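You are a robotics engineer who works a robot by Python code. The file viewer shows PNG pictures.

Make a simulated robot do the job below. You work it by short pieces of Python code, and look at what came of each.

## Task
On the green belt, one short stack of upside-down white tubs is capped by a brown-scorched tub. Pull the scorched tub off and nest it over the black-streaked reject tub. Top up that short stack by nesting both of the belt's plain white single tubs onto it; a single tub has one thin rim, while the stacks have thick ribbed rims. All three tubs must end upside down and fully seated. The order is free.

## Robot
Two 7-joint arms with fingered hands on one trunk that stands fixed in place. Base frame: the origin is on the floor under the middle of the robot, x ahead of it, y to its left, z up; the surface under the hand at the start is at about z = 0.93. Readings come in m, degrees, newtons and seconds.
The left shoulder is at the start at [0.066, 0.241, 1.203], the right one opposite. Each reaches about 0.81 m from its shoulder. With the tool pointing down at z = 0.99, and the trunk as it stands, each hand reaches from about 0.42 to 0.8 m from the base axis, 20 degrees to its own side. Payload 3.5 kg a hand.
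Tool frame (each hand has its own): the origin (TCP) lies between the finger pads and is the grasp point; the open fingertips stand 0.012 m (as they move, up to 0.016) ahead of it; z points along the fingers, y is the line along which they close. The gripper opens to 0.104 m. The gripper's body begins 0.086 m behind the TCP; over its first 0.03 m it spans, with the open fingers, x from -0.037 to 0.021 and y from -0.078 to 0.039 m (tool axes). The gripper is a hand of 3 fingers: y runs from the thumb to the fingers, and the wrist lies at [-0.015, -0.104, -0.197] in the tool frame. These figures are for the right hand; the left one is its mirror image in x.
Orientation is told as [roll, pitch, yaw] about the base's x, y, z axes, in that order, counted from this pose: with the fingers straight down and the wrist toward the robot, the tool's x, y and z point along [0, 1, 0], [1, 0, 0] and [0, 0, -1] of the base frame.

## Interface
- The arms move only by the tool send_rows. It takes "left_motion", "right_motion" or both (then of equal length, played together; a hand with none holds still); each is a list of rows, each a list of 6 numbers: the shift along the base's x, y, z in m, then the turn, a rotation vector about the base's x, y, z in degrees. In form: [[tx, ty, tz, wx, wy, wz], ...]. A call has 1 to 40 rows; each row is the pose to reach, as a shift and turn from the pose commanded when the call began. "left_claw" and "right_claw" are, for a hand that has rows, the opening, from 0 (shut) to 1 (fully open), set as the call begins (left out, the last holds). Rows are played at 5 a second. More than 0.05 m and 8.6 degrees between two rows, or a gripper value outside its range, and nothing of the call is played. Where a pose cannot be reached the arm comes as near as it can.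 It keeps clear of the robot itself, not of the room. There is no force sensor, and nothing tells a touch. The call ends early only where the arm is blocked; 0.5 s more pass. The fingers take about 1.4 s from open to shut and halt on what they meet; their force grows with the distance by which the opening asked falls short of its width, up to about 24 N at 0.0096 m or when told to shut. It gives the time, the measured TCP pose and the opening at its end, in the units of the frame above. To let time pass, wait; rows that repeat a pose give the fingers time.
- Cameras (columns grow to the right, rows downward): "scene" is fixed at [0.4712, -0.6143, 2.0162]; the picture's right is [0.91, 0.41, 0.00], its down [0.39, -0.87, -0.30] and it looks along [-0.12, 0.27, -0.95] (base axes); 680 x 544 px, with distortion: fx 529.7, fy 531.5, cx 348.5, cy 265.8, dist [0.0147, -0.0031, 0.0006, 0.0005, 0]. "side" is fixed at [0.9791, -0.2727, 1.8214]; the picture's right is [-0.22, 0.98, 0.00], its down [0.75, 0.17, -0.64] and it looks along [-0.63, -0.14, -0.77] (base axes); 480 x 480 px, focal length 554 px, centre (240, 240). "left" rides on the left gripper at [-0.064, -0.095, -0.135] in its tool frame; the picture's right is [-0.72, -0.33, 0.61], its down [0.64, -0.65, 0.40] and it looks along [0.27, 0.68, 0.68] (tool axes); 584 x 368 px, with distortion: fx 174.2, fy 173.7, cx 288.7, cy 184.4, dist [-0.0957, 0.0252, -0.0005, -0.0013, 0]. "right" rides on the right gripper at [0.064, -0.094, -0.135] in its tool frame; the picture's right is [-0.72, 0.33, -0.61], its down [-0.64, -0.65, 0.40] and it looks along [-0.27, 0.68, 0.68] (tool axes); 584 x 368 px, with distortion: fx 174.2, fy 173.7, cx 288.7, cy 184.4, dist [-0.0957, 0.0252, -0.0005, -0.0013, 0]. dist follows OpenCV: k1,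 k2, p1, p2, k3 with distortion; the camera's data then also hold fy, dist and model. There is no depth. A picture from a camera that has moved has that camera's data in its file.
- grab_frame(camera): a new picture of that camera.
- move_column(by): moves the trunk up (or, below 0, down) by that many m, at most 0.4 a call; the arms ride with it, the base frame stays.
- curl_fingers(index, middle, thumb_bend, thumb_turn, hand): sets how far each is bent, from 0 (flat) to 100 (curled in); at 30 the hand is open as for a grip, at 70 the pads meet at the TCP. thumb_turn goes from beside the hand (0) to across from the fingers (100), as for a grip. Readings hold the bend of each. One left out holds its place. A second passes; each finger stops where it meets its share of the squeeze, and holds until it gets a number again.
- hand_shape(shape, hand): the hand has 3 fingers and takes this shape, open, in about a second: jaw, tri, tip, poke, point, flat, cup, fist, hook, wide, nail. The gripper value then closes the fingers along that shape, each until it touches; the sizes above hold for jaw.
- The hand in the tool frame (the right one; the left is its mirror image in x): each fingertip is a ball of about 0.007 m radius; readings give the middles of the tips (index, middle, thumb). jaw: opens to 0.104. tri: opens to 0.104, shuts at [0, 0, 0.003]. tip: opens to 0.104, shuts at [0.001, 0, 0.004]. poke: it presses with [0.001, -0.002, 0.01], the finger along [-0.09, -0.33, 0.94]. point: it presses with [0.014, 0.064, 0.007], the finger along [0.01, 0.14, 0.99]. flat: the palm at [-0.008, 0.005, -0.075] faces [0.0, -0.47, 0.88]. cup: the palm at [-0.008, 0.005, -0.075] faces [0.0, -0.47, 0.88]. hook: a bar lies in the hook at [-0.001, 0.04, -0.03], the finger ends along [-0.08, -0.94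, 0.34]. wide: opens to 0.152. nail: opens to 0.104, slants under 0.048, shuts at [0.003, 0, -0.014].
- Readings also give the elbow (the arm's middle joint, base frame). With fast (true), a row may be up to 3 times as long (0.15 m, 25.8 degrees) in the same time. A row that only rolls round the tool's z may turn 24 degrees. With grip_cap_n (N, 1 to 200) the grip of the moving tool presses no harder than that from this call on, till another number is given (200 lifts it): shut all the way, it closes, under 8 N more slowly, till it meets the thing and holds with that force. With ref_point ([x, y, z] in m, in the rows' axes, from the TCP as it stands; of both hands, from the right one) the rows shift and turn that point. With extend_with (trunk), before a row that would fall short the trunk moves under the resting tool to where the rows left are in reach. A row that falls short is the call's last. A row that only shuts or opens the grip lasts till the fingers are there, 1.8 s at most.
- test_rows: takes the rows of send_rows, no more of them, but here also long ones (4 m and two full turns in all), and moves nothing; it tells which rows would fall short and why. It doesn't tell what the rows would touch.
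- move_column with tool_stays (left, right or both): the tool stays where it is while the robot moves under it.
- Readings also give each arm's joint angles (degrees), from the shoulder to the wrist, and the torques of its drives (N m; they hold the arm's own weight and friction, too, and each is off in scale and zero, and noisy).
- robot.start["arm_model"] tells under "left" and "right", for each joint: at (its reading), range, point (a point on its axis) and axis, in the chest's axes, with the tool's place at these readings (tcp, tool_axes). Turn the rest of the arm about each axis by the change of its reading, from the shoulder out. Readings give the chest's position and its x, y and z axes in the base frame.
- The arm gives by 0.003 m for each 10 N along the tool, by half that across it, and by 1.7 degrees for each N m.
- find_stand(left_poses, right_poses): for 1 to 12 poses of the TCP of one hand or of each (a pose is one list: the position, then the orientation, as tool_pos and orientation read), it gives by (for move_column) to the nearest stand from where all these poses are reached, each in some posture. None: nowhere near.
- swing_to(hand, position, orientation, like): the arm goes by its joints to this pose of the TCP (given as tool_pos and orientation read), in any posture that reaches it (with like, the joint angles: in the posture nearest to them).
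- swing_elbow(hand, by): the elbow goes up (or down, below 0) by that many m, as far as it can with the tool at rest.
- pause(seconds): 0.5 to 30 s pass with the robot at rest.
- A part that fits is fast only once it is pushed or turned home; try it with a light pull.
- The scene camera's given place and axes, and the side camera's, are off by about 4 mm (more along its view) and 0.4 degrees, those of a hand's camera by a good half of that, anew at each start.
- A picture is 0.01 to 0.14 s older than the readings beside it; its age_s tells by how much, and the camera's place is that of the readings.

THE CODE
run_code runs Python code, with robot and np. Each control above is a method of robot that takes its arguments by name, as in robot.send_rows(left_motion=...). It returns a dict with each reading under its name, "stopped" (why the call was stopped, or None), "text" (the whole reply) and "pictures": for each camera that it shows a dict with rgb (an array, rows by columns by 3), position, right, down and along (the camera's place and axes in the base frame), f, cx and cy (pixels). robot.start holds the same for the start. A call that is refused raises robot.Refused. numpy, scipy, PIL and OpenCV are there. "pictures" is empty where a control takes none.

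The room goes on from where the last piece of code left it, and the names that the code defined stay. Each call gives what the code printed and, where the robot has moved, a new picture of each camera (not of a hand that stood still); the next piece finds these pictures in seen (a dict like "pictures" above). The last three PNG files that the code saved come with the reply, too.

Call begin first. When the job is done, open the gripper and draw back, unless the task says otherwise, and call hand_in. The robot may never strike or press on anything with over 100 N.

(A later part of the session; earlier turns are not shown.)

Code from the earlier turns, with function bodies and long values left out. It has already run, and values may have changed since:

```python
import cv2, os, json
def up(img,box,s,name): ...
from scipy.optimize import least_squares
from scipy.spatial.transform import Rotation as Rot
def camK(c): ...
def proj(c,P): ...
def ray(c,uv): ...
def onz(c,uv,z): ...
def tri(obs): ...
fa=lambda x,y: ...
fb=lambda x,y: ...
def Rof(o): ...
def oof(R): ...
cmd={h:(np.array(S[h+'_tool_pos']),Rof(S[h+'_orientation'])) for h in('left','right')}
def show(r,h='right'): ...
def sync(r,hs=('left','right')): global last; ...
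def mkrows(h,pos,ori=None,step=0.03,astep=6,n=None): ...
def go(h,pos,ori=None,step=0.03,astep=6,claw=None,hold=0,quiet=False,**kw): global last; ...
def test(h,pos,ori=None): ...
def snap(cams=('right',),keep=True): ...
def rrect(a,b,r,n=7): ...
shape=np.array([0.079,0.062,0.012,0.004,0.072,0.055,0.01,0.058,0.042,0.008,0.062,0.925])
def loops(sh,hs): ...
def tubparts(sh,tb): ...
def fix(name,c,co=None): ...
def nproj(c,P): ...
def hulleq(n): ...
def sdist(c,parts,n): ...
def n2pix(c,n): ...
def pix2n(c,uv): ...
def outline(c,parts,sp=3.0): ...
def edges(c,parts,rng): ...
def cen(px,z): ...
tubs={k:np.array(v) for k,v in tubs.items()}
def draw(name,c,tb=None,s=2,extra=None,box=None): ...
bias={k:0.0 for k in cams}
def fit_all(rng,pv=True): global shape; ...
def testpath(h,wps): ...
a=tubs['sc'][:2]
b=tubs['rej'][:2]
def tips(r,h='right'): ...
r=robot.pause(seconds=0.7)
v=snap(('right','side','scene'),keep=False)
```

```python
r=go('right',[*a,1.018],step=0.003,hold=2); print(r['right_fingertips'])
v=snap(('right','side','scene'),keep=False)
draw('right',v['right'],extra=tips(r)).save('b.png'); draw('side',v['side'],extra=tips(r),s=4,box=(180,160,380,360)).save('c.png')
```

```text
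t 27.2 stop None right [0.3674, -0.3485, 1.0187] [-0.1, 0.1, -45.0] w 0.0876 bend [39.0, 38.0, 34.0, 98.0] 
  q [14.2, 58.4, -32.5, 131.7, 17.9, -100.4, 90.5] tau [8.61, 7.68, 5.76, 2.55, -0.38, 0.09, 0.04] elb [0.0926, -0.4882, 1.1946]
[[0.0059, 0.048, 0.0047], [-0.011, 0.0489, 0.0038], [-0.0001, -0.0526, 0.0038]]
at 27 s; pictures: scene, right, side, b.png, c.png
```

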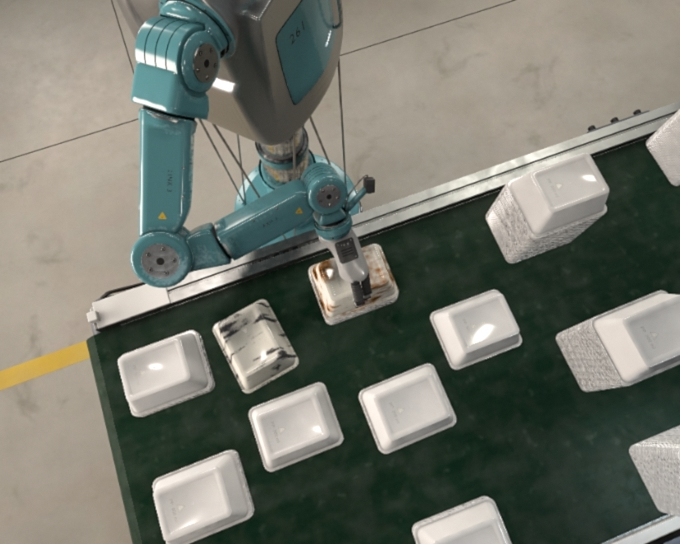

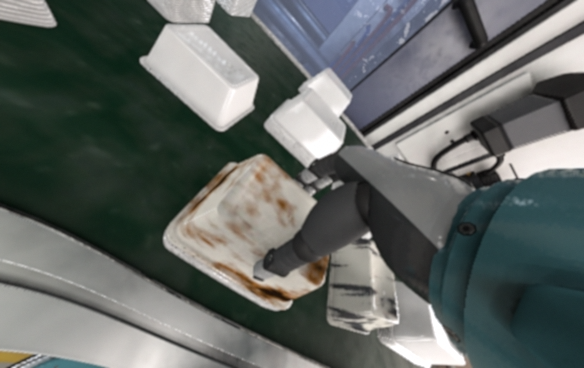

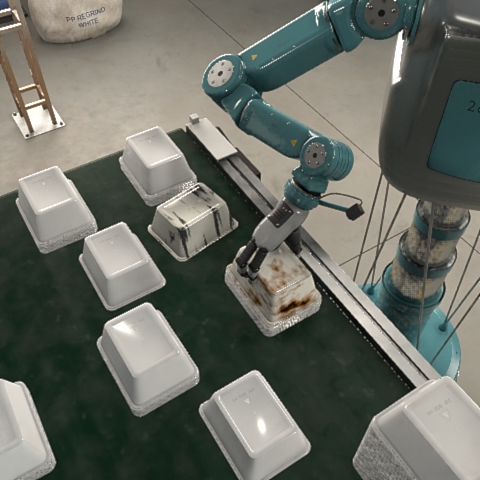

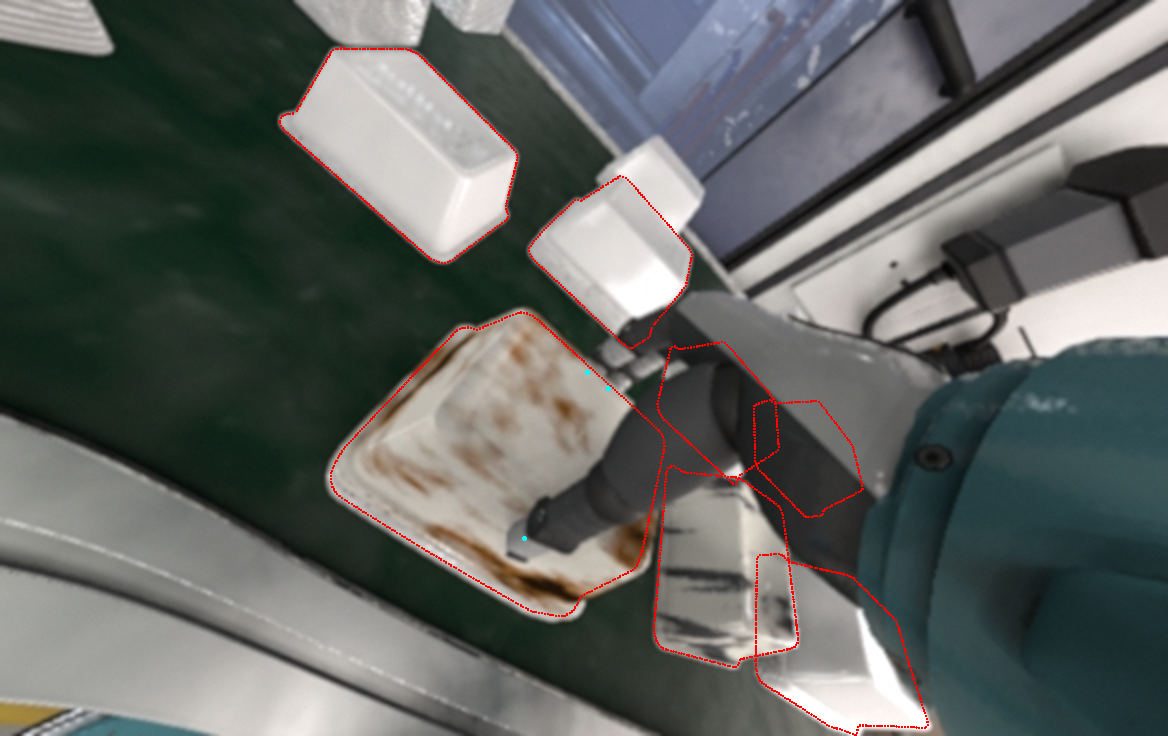

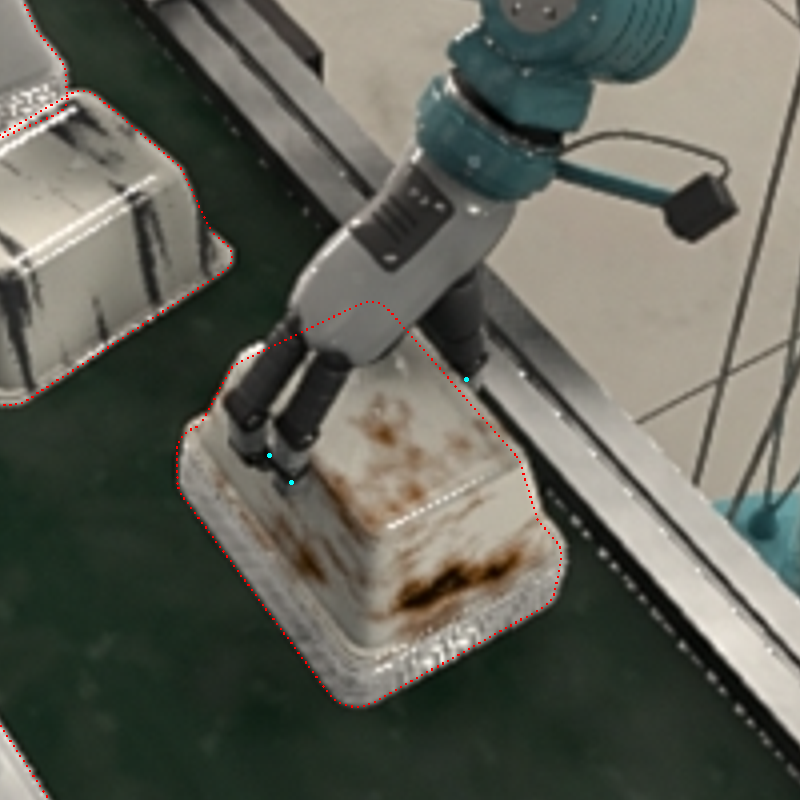

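```python
def parts6(sh,T,hs=0):
    R=Rot.from_euler('xyz',[T[4],T[5],T[3]],degrees=True).as_matrix()
    return [np.vstack(p)@R.T+T[:3] for p in loops(sh,hs)]
def fit6(vs,T0,static=[],free=(0,1,2,3,4,5),rngs=(5,3,2),hs=0,verbose=True,mask=None):
    T=np.array(T0,float); free=list(free); scl=np.array([1e-3]*3+[1]*3)
    for rng in rngs:
        obs=[]
        for n,c in (vs.items() if isinstance(vs,dict) else vs):
            cf=fix(n,c); e=edges(cf,parts6(shape,T,hs)+static,rng)
            if len(e)>3: obs.append((n,cf,pix2n(c,e)))
        def res(x):
            TT=T.copy(); TT[free]=x*scl[free]; P=parts6(shape,TT,hs)+static
            return np.concatenate([sdist(cf,P,e)*cf['f']/(1+0.3*(e**2).sum(1)*(n in('left','right')))-bias[n] for n,cf,e in obs])
        s=least_squares(res,T[free]/scl[free],loss='cauchy',f_scale=0.5,diff_step=None,x_scale=1.0)
        T[free]=s.x*scl[free]
    if verbose: print('fit',T,'n',[(n,len(e)) for n,_,e in obs],'med %.2f'%np.median(np.abs(s.fun)))
    return T
z0=shape[11]
base=tubparts(shape,[*tubs['sc'][:3],0.0237])
T=fit6(v,[*a,z0+0.033,45,0,0],static=base)
r=robot.pause(seconds=1.5); show(r); print(r['right_fingertips'])
v=snap(('right','side','scene'),keep=False)
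T=fit6(v,T,static=base)
draw('right',v['right'],{'t':parts6(shape,T)+base},extra=tips(r)).save('b.png'); draw('side',v['side'],{'t':parts6(shape,T)+base},extra=tips(r),s=4,box=(180,160,380,360)).save('c.png')
```

```text
fit [ 0.3643 -0.343   0.967  44.6573 -1.4334  0.7496] n [('right', 110), ('side', 61), ('scene', 65)] med 0.25
t 28.7 stop None right [0.3673, -0.3488, 1.0187] [-0.1, 0.1, -45.0] w 0.0875 bend [39.0, 38.0, 34.0, 98.0] 
  q [14.2, 58.4, -32.5, 131.7, 18.0, -100.4, 90.5] tau [8.77, 7.08, 5.52, 2.75, -0.52, -0.04, 0.05] elb [0.0926, -0.4882, 1.1946]
[[0.0059, 0.048, 0.0047], [-0.011, 0.0489, 0.0038], [0.0006, -0.0532, 0.0042]]
fit [ 0.3642 -0.3432  0.9667 44.6679 -1.607   0.7246] n [('right', 111), ('side', 61), ('scene', 63)] med 0.27
at 29 s; pictures: scene, side, b.png, c.png
```

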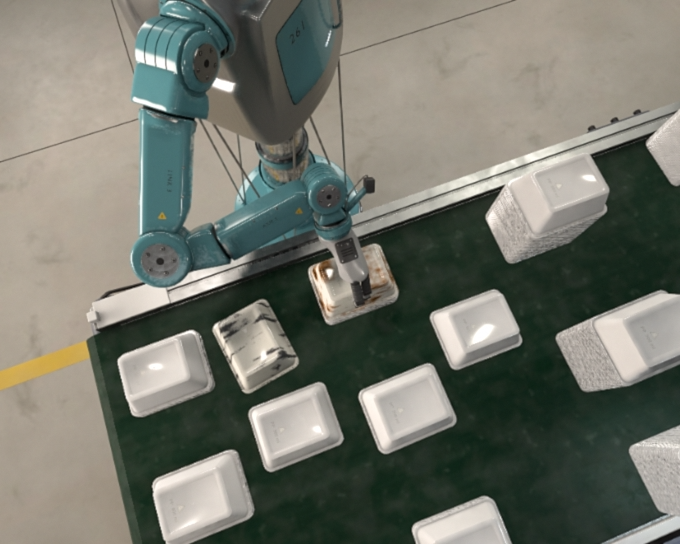

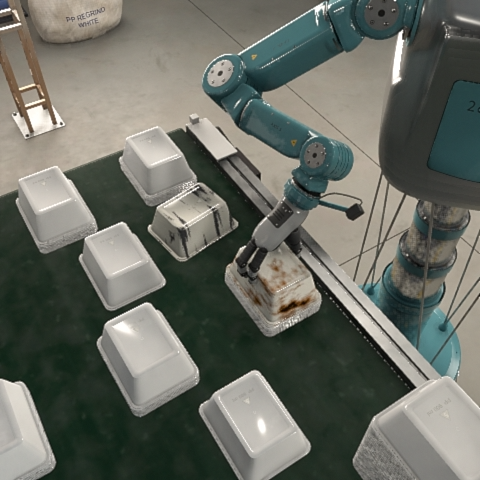

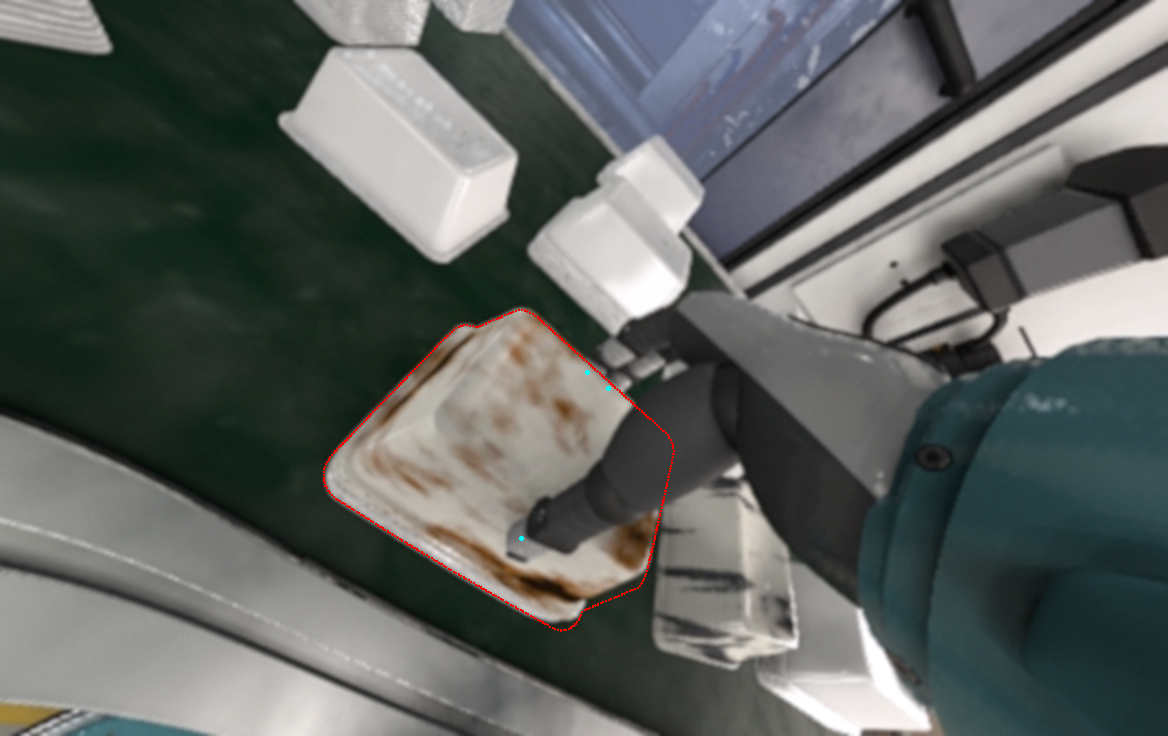

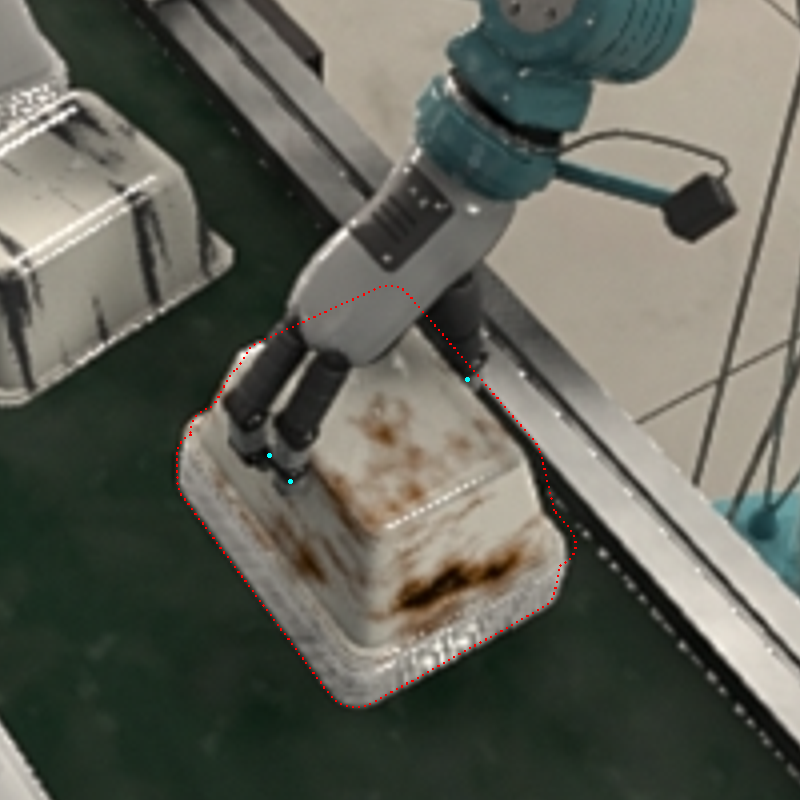

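```python
for z in (1.022,1.026,1.030):
    r=go('right',[*a,z],step=0.002,hold=1,quiet=True); print(r['right_tool_pos'],r['right_width'],r['right_fingertips'],r['right_joint torques'])
    if r['right_width']<0.0855: break
v=snap(('right','side','scene'),keep=False)
draw('right',v['right'],extra=tips(r)).save('b.png'); draw('side',v['side'],extra=tips(r),s=4,box=(180,160,380,360)).save('c.png')
```

```text
[0.3672, -0.3506, 1.0229] 0.0875 [[0.0046, 0.0469, 0.0039], [-0.0103, 0.0467, 0.0051], [0.0006, -0.0516, 0.0038]] [9.52, 7.64, 5.69, 3.27, -0.34, -0.1, 0.03]
[0.3691, -0.3508, 1.0274] 0.0873 [[0.0044, 0.046, 0.0045], [-0.0103, 0.0467, 0.0051], [0.0006, -0.0516, 0.0038]] [9.42, 6.96, 5.86, 2.88, -0.63, -0.06, 0.04]
[0.3673, -0.3496, 1.0326] 0.0879 [[0.0044, 0.046, 0.0045], [-0.0103, 0.0467, 0.0051], [0.0006, -0.0516, 0.0038]] [10.0, 8.04, 6.4, 3.16, -0.56, -0.1, -0.01]
at 32 s; pictures: scene, right, side, b.png, c.png
```

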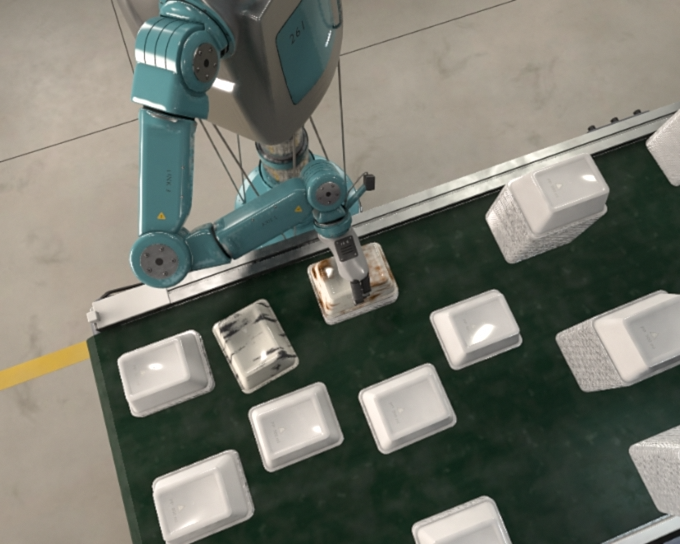

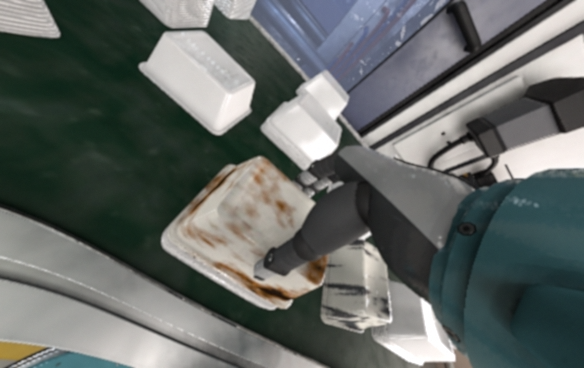

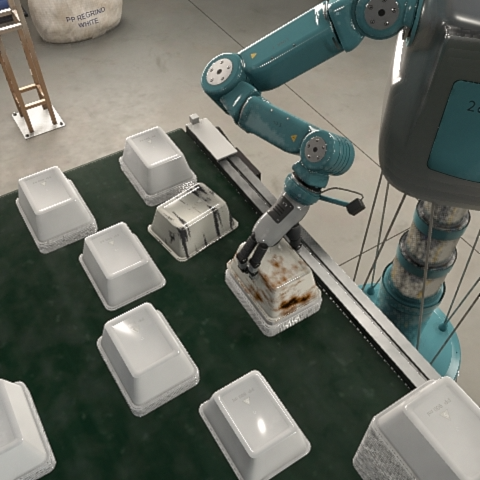

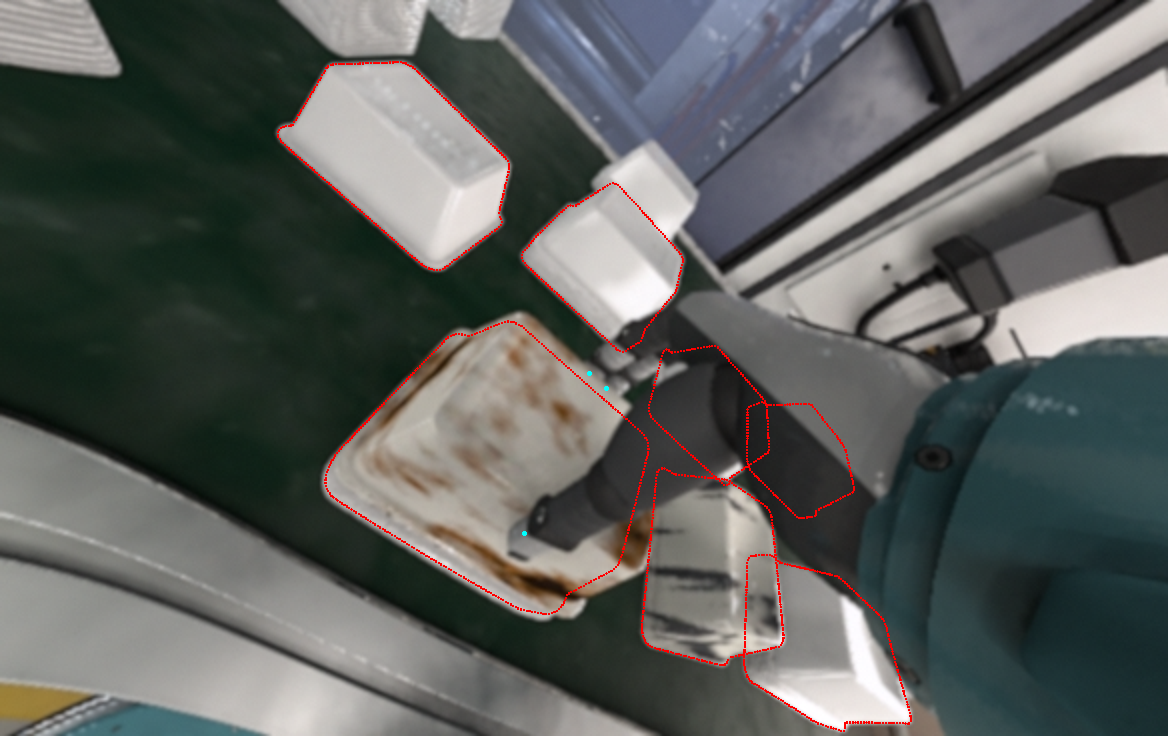

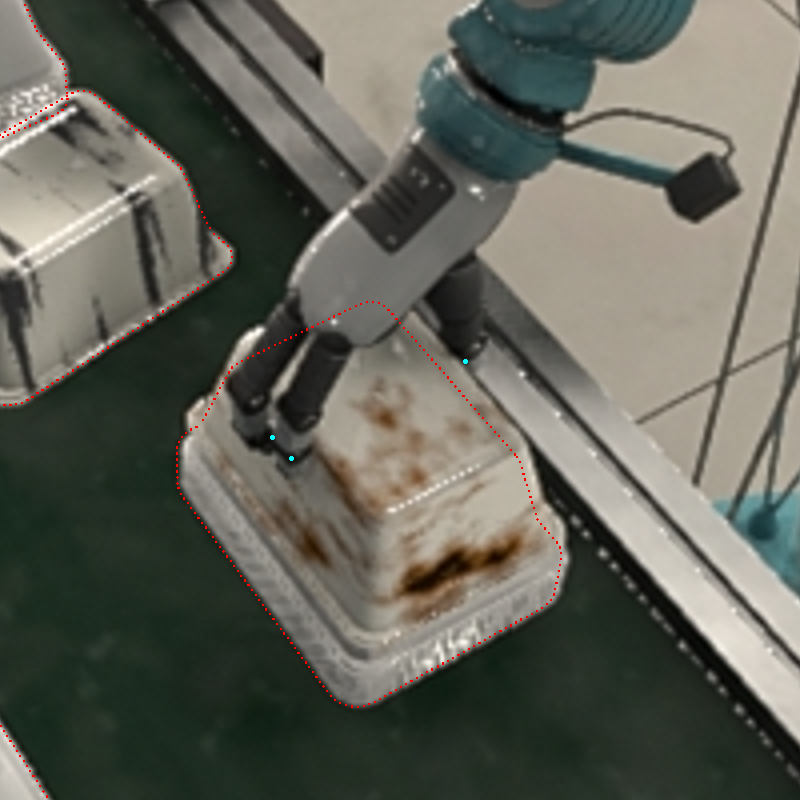

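```python
def fit2(vs,T0,B0,hs,rngs=(4,2.5,2),freeB=(0,1,3)):
    T=np.array(T0,float);B=np.array(B0,float); scl=np.array([1e-3]*3+[1]*3); fb_=list(freeB)
    for rng in rngs:
        obs=[]
        for n,c in (vs.items() if isinstance(vs,dict) else vs):
            cf=fix(n,c); e=edges(cf,parts6(shape,T)+parts6(shape,B,hs),rng)
            if len(e)>3: obs.append((n,cf,pix2n(c,e)))
        def un(x):
            BB=B.copy(); BB[fb_]=x[6:]*scl[fb_]; return x[:6]*scl,BB
        def res(x):
            TT,BB=un(x); P=parts6(shape,TT)+parts6(shape,BB,hs)
            return np.concatenate([sdist(cf,P,e)*cf['f']/(1+0.3*(e**2).sum(1)*(n in('left','right')))-bias[n] for n,cf,e in obs])
        s=least_squares(res,np.r_[T/scl,(B/scl)[fb_]],loss='cauchy',f_scale=0.5); T,B=un(s.x)
    print('fit',T,B,'n',[(n,len(e)) for n,_,e in obs],'med %.2f'%np.median(np.abs(s.fun)))
    return T,B
T,B=fit2(v,[0.367,-0.347,z0+0.045,45,0,0],[0.367,-0.347,z0,45,0,0],0.0237)
print('top z',T[2]+shape[10],'tips',tips(r))
pp={'t':parts6(shape,T)+parts6(shape,B,0.0237)}
draw('right',v['right'],pp,extra=tips(r),s=4,box=(150,130,400,330)).save('b.png'); draw('side',v['side'],pp,extra=tips(r),s=4,box=(180,160,380,360)).save('c.png')
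```

```text
fit [ 0.3663 -0.3477  0.9705 44.9819 -0.2458 -0.1142] [ 0.367  -0.3473  0.9303 44.6899  0.      0.    ] n [('right', 114), ('side', 58), ('scene', 74)] med 0.21
top z 1.0363290333529727 tips [[ 0.403  -0.379   1.028 ]
 [ 0.3931 -0.3899  1.0275]
 [ 0.3312 -0.3128  1.0289]]
at 32 s; pictures: b.png, c.png
```

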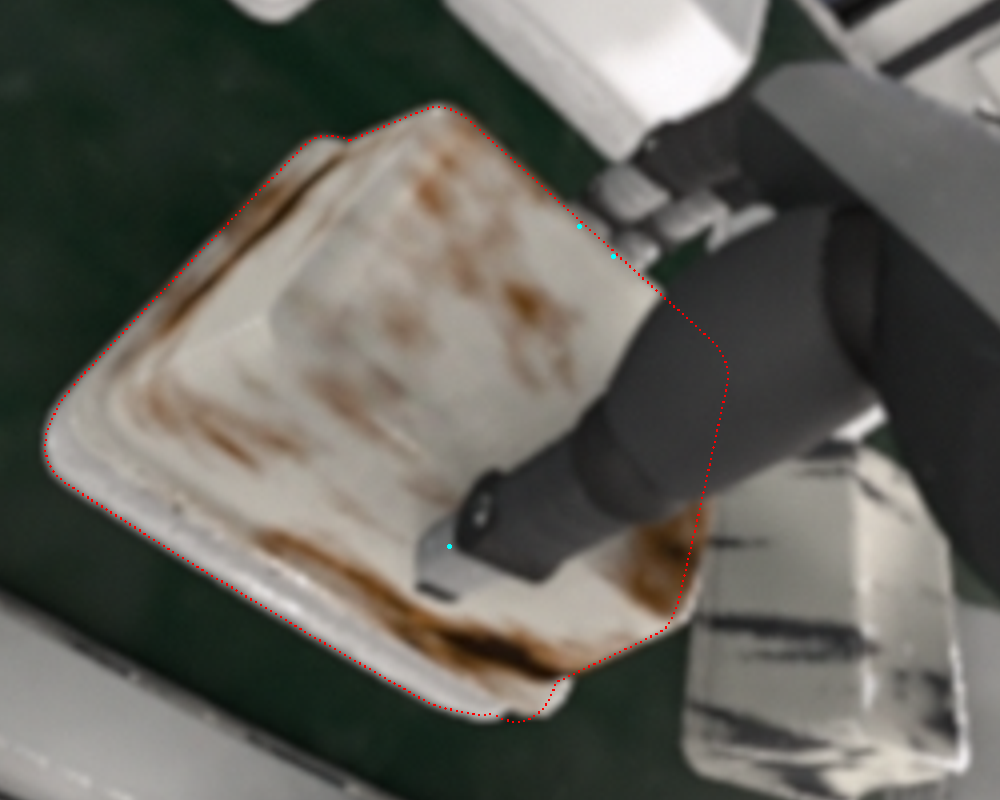

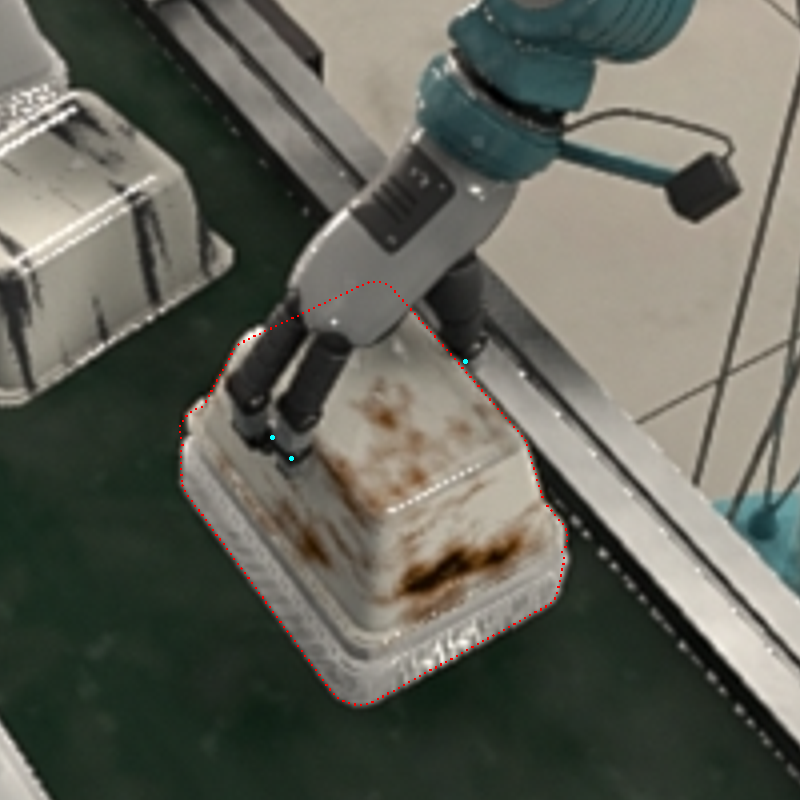

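```python
a=np.array([0.367,-0.3475])
r=go('right',[*a,1.018],step=0.003,hold=1)
r=robot.send_rows(right_motion=[[0]*6],right_claw=0.8); show(r)
r=go('right',[*a,0.994],step=0.006,hold=2)
v=snap(('right','side','scene'),keep=False)
T=fit6(v,[*a,z0,45,0,0],hs=0.0277,free=(0,1,3))
tubs['sc']=np.array([T[0],T[1],T[3],0.0277])
draw('right',v['right'],extra=tips(r),s=4,box=(150,130,400,330)).save('b.png'); draw('side',v['side'],extra=tips(r),s=4,box=(180,160,380,360)).save('c.png')
```

```text
t 32.9 stop None right [0.3671, -0.3483, 1.0186] [-0.3, 0.1, -44.9] w 0.0884 bend [40.0, 39.0, 32.0, 98.0] 
  q [13.9, 58.3, -32.3, 132.1, 17.8, -100.7, 90.5] tau [7.38, 6.37, 4.63, 2.81, -0.03, 0.09, 0.0] elb [0.0938, -0.4924, 1.1923]
t 34.7 stop None right [0.3659, -0.348, 1.0199] [-0.3, 0.2, -44.9] w 0.1217 bend [26.0, 26.0, 1.0, 99.0] 
  q [13.9, 58.3, -32.3, 132.1, 17.9, -100.7, 90.5] tau [9.16, 7.52, 6.04, 2.7, -0.72, 0.0, 0.05] elb [0.0938, -0.4924, 1.1923]
t 36.2 stop None right [0.3657, -0.349, 0.994] [-0.3, 0.2, -44.9] w 0.1216 bend [26.0, 26.0, 1.0, 99.0] 
  q [11.8, 57.1, -34.0, 129.2, 14.5, -97.3, 91.2] tau [8.78, 7.6, 5.83, 3.26, -0.71, -0.04, 0.03] elb [0.0849, -0.4862, 1.1865]
fit [ 0.3656 -0.3463  0.9303 44.484   0.      0.    ] n [('right', 123), ('side', 61), ('scene', 67)] med 0.21
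at 36 s; pictures: scene, right, side, b.png, c.png
```

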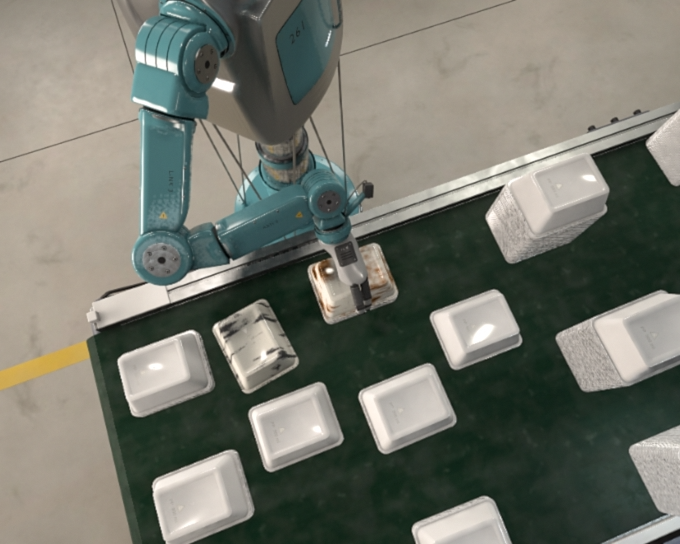

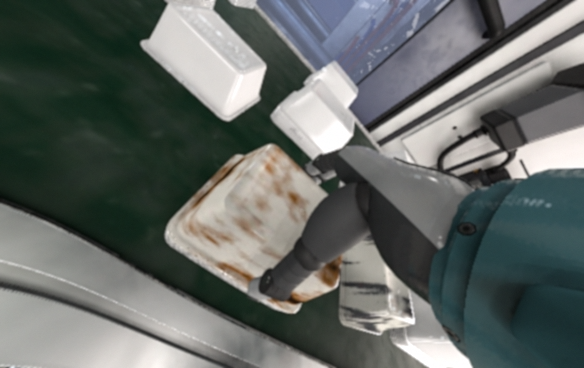

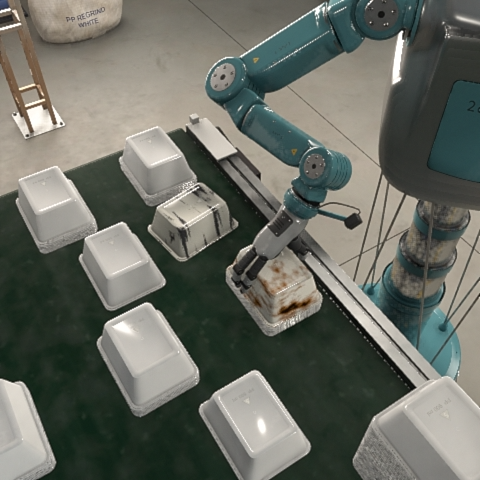

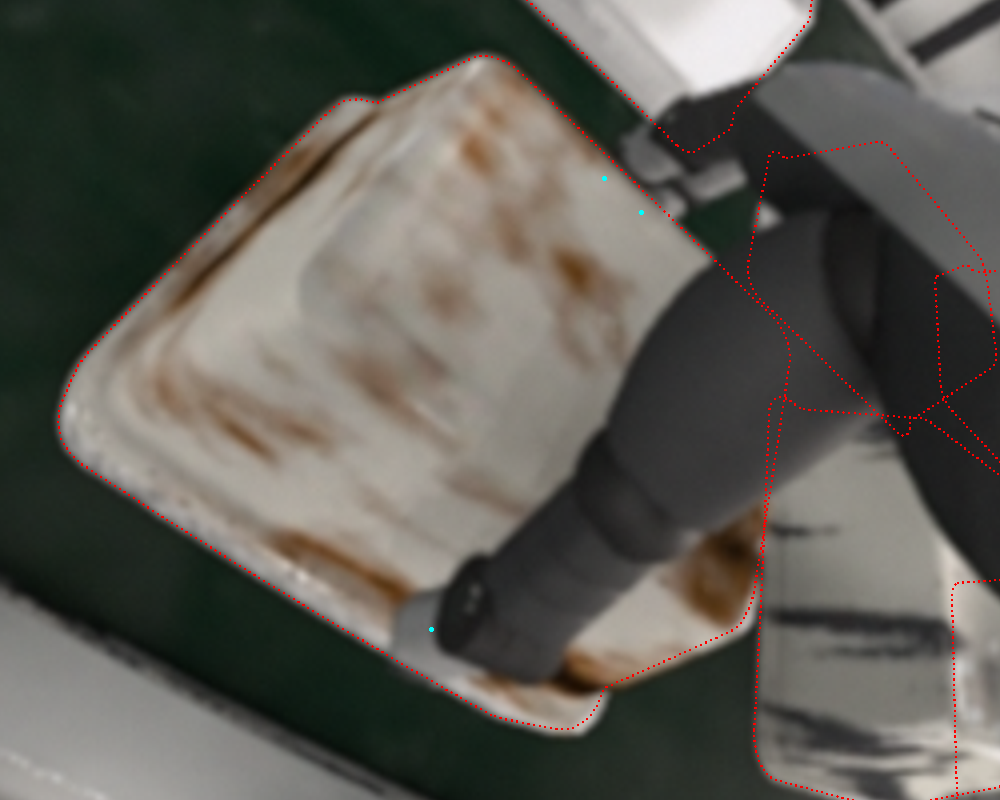

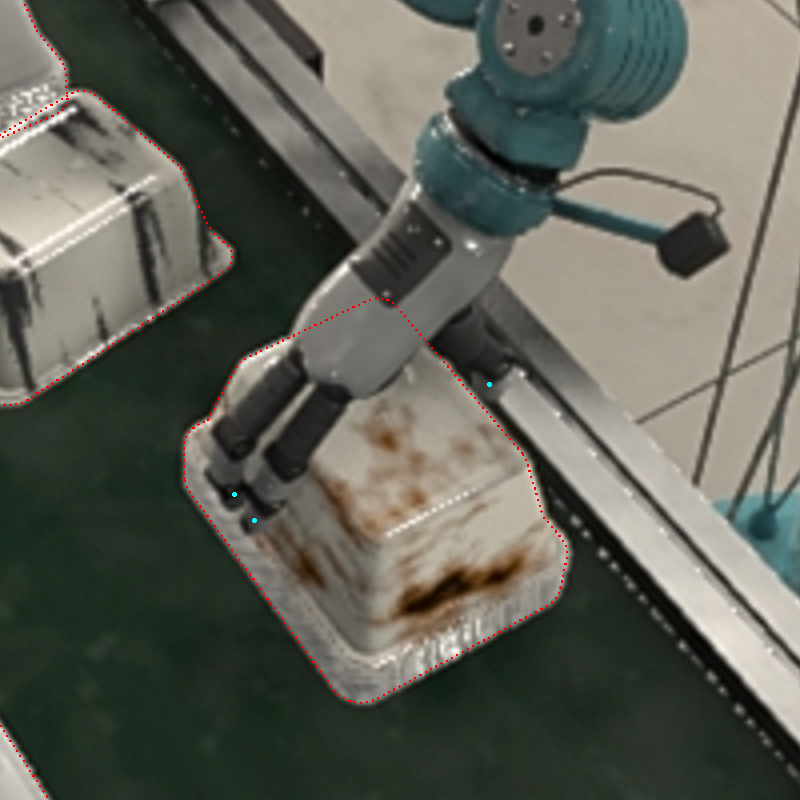

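```python
a=tubs['sc'][:2]+np.array([0.0007,-0.0007])
r=go('right',[*a,0.994],[0,0,-45.4],hold=1)
r=robot.send_rows(right_motion=[[0]*6]*2,right_claw=0.4,grip_cap_n=6); show(r); print(r['right_fingertips'])
r=robot.pause(seconds=0.7); show(r); print(r['right_fingertips'])
for z in (1.000,1.008,1.02,1.035):
    r=go('right',[*a,z],step=0.003,hold=1,quiet=True); print(r['right_tool_pos'],r['right_width'],r['right_bend'],r['right_fingertips'])
    if r['right_width']<0.088: break
v=snap(('right','side','scene'),keep=False)
T,B=fit2(v,[*a,r['right_tool_pos'][2]-0.039,44.5,0,0],[*tubs['sc'][:2],z0,44.5,0,0],0.0237,rngs=(6,4,2.5,2))
print('top z',T[2]+shape[10],'tips',tips(r))
pp={'t':parts6(shape,T)+parts6(shape,B,0.0237)}
draw('right',v['right'],pp,extra=tips(r),s=4,box=(150,130,400,330)).save('b.png'); draw('side',v['side'],pp,extra=tips(r),s=4,box=(180,160,380,360)).save('c.png')
```

```text
t 36.9 stop None right [0.3652, -0.3469, 0.994] [-0.1, 0.2, -45.5] w 0.1216 bend [26.0, 26.0, 1.0, 99.0] 
  q [11.9, 56.8, -34.1, 129.2, 14.3, -97.8, 91.5] tau [9.46, 7.6, 6.03, 3.13, -0.67, 0.02, -0.02] elb [0.0876, -0.4852, 1.1837]
t 38.2 stop None right [0.3657, -0.3483, 0.996] [-0.1, 0.0, -45.5] w 0.0925 bend [34.0, 34.0, 35.0, 97.0] 
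  q [11.9, 56.8, -34.1, 129.3, 14.1, -97.8, 91.5] tau [7.67, 7.11, 4.89, 2.88, -0.19, -0.11, 0.08] elb [0.0876, -0.4852, 1.1837]
[[0.0064, 0.0539, 0.004], [-0.0111, 0.0548, 0.0033], [-0.0003, -0.0585, 0.0015]]
t 38.9 stop None right [0.3659, -0.3485, 0.9961] [-0.1, -0.2, -45.5] w 0.0923 bend [34.0, 34.0, 35.0, 97.0] 
  q [11.9, 56.8, -34.2, 129.3, 14.0, -97.8, 91.5] tau [7.08, 6.63, 4.34, 2.77, 0.12, -0.04, -0.01] elb [0.0876, -0.4852, 1.1837]
[[0.006, 0.0538, 0.0043], [-0.0113, 0.0528, 0.0043], [0.0, -0.0605, 0.0015]]
[0.3651, -0.3474, 0.9993] 0.0922 [35.0, 35.0, 35.0, 97.0] [[0.0061, 0.0523, 0.004], [-0.0109, 0.0513, 0.0041], [0.0001, -0.059, 0.0007]]
[0.3651, -0.3479, 1.0079] 0.0875 [38.0, 38.0, 35.0, 98.0] [[0.0054, 0.0494, 0.004], [-0.0109, 0.0492, 0.0035], [0.0004, -0.0568, 0.0022]]
fit [ 0.3635 -0.343   0.9636 44.5281  0.5148  0.1126] [ 0.3634 -0.3439  0.9303 44.3878  0.      0.    ] n [('right', 124), ('side', 62), ('scene', 72)] med 0.15
top z 1.0294287782052958 tips [[ 0.4036 -0.3793  1.0038]
 [ 0.3919 -0.3906  1.0043]
 [ 0.3255 -0.3072  1.0058]]
at 41 s; pictures: scene, right, side, b.png, c.png
```

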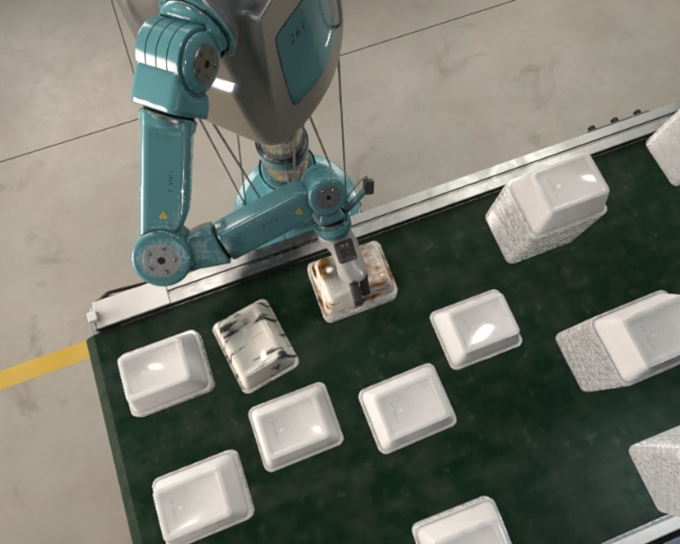

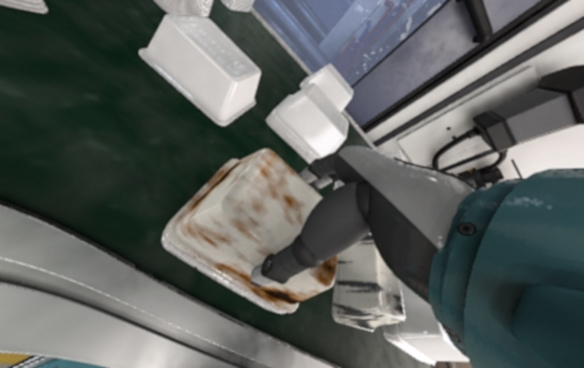

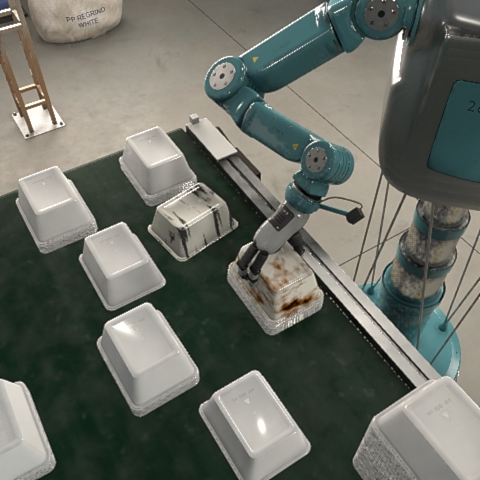

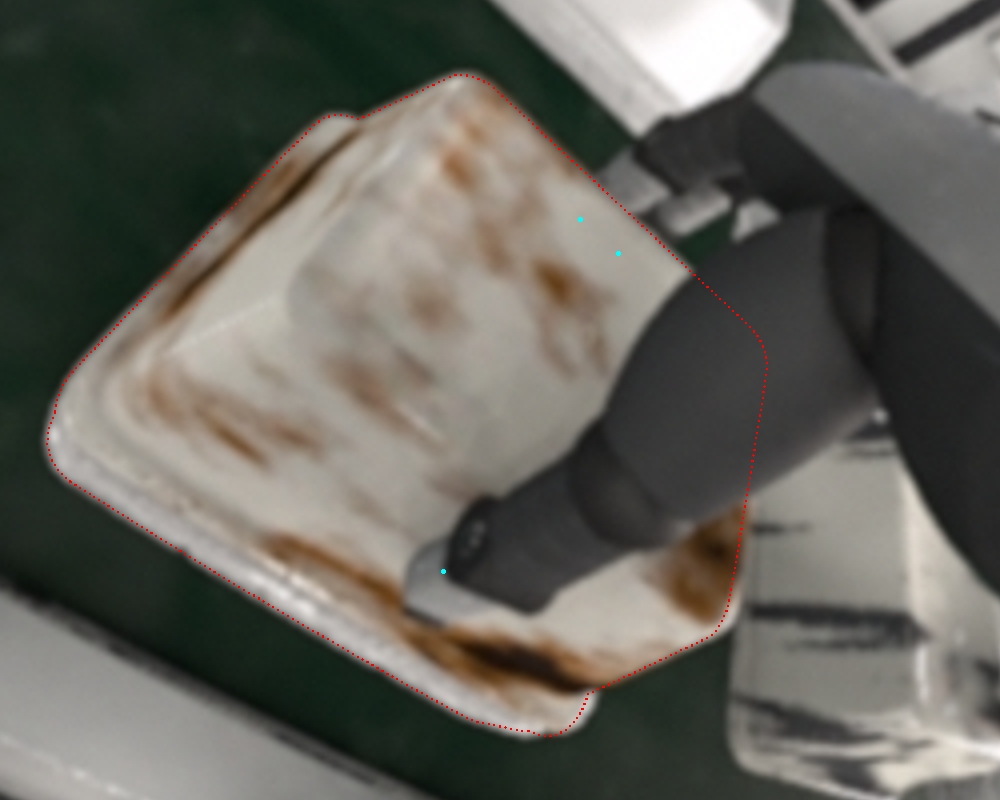

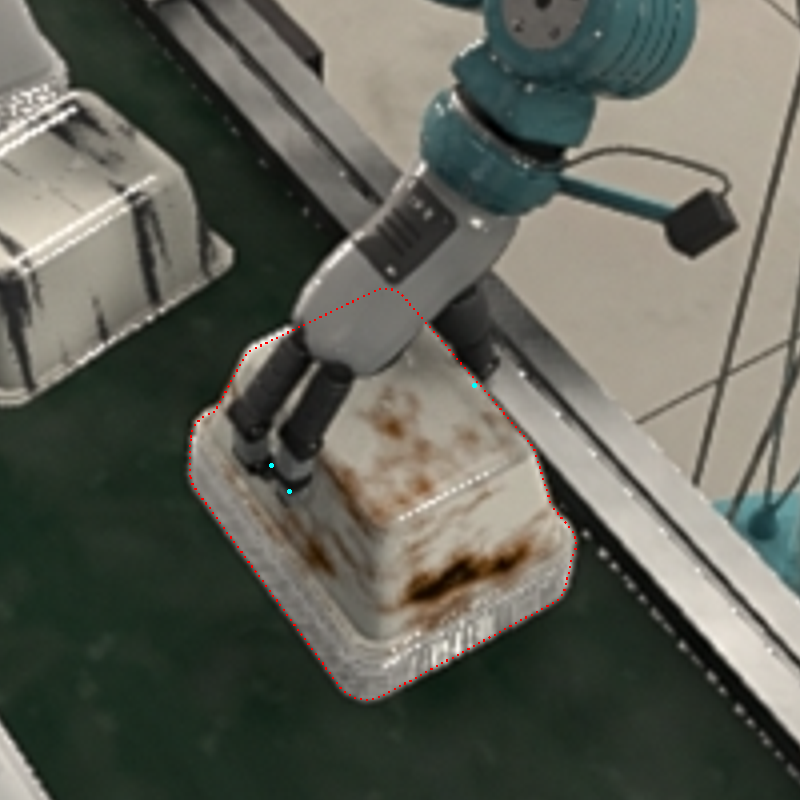

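```python
a=a+np.array([0.0015,-0.0015])
for z in (1.016,1.026,1.04):
    r=go('right',[*a,z],step=0.003,hold=1,quiet=True); print(r['right_tool_pos'],r['right_width'],r['right_bend'],r['right_fingertips'])
    if r['right_width']<0.085: break
v=snap(('right','side','scene'),keep=False)
T,B=fit2(v,[T[0]+0.001,T[1]-0.001,r['right_tool_pos'][2]-0.045,44.5,0,0],B,0.0237,rngs=(6,4,2.5,2))
print('top z',T[2]+shape[10],'tips',tips(r))
pp={'t':parts6(shape,T)+parts6(shape,B,0.0237)}
draw('right',v['right'],pp,extra=tips(r),s=4,box=(150,130,400,330)).save('b.png'); draw('side',v['side'],pp,extra=tips(r),s=4,box=(180,160,380,360)).save('c.png')
```

```text
[0.3669, -0.3468, 1.0165] 0.0869 [38.0, 38.0, 35.0, 98.0] [[0.0057, 0.0479, 0.005], [-0.0101, 0.0493, 0.0043], [0.0004, -0.0568, 0.0022]]
[0.3661, -0.3489, 1.0268] 0.086 [40.0, 40.0, 34.0, 98.0] [[0.0052, 0.0453, 0.004], [-0.0114, 0.0459, 0.0041], [0.0007, -0.0542, 0.0031]]
[0.3677, -0.3494, 1.0411] 0.084 [41.0, 40.0, 36.0, 98.0] [[0.0064, 0.0452, 0.0046], [-0.0114, 0.0459, 0.0041], [0.0002, -0.0542, 0.0025]]
fit [ 0.3638 -0.3438  0.9838 44.8788  1.9763  0.6713] [ 0.3636 -0.3439  0.9303 44.4145  0.      0.    ] n [('right', 119), ('side', 54), ('scene', 65)] med 0.16
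top z 1.0496157435578284 tips [[ 0.404  -0.3771  1.0363]
 [ 0.3918 -0.3901  1.0368]
 [ 0.3298 -0.3107  1.0389]]
at 45 s; pictures: scene, right, side, b.png, c.png
```

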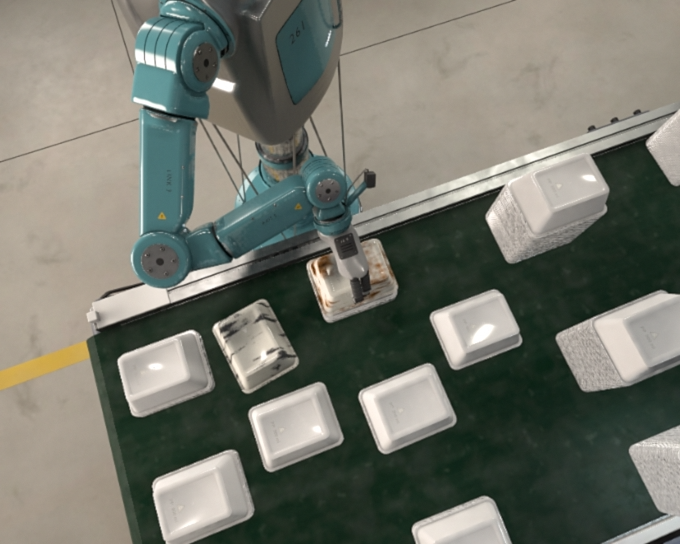

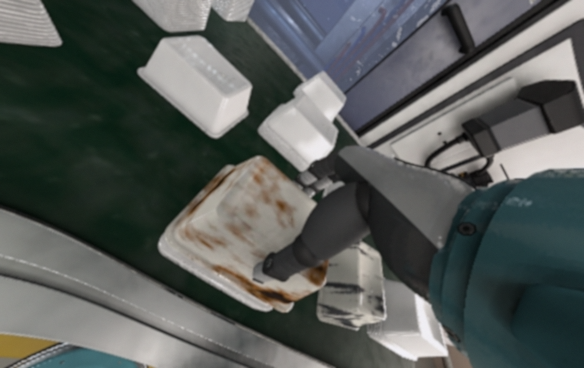

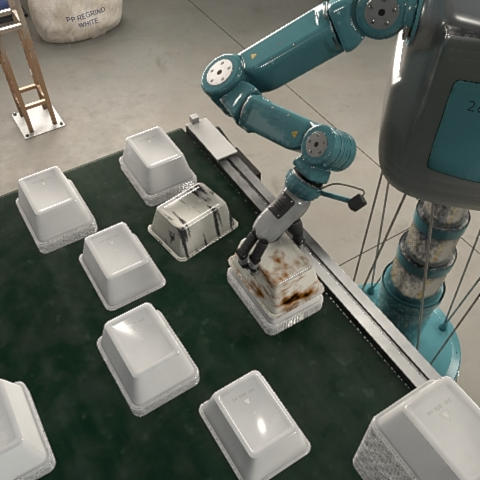

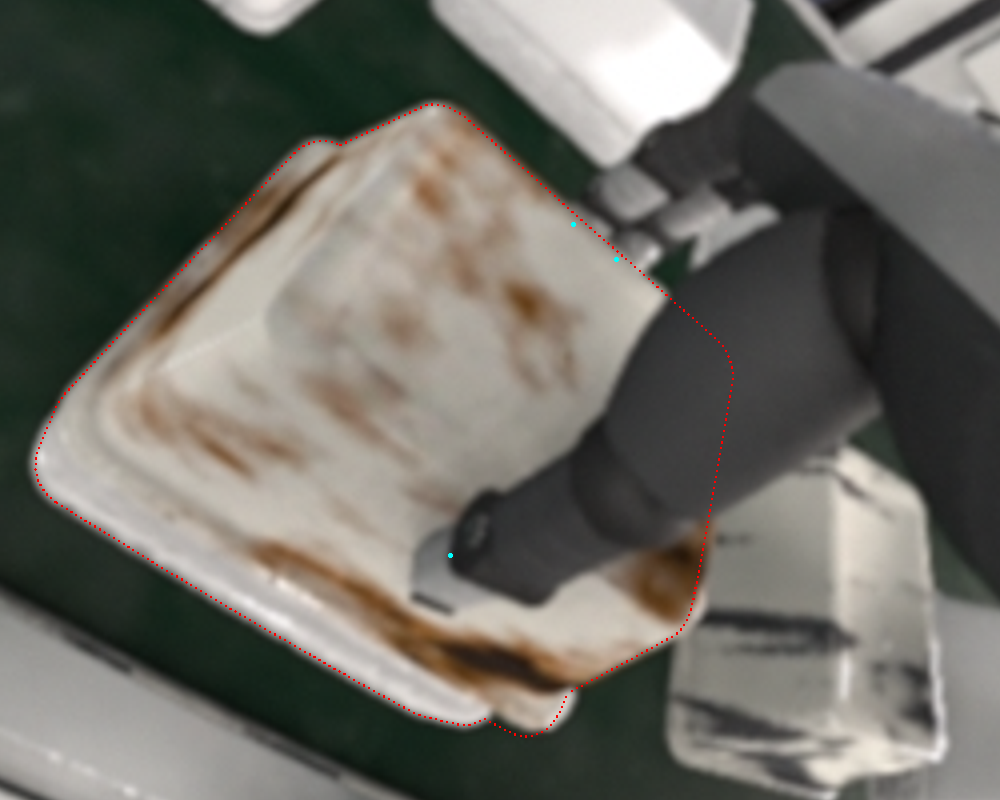

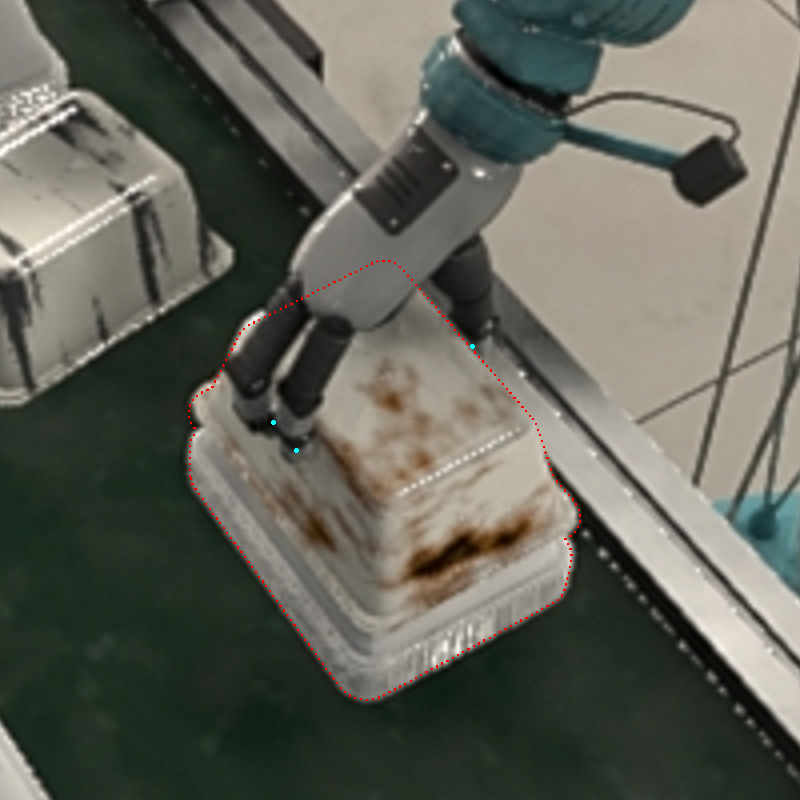

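```python
def patch_shift(im0,im1,box=(215,160,300,240)):
    g0=cv2.cvtColor(im0,cv2.COLOR_RGB2GRAY).astype(np.float32); g1=cv2.cvtColor(im1,cv2.COLOR_RGB2GRAY).astype(np.float32)
    x0,y0,x1,y1=box; w=np.array([[1,0,x0],[0,1,y0]],np.float32)
    try: _,w=cv2.findTransformECC(g0[y0:y1,x0:x1],g1,w,cv2.MOTION_TRANSLATION,(3,100,1e-5),None,1)
    except Exception as e: return None
    return np.round(w[:,2]-[x0,y0],2)
im0=v['right']['rgb']
for i in range(4):
    r=robot.pause(seconds=1.0); c=robot.grab_frame(camera='right')['pictures']['right']
    print(r['clock'],r['right_width'],r['right_bend'],r['right_fingertips'],patch_shift(im0,c['rgb'],(225,175,290,235)))
```

```text
45.7 0.084 [41.0, 40.0, 36.0, 98.0] [[0.0064, 0.0452, 0.0046], [-0.0114, 0.0459, 0.0041], [0.0002, -0.0542, 0.0025]] [0. 0.]
46.7 0.084 [41.0, 40.0, 36.0, 98.0] [[0.0064, 0.0452, 0.0046], [-0.0114, 0.0459, 0.0041], [0.0002, -0.0542, 0.0025]] [0.02 0.02]
47.7 0.084 [41.0, 40.0, 36.0, 98.0] [[0.0064, 0.0452, 0.0046], [-0.0114, 0.0459, 0.0041], [0.0002, -0.0542, 0.0025]] [0.03 0.03]
48.7 0.084 [41.0, 40.0, 36.0, 98.0] [[0.0064, 0.0452, 0.0046], [-0.0114, 0.0459, 0.0041], [0.0002, -0.0542, 0.0025]] [0.02 0.03]
at 49 s; pictures: scene, side
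```

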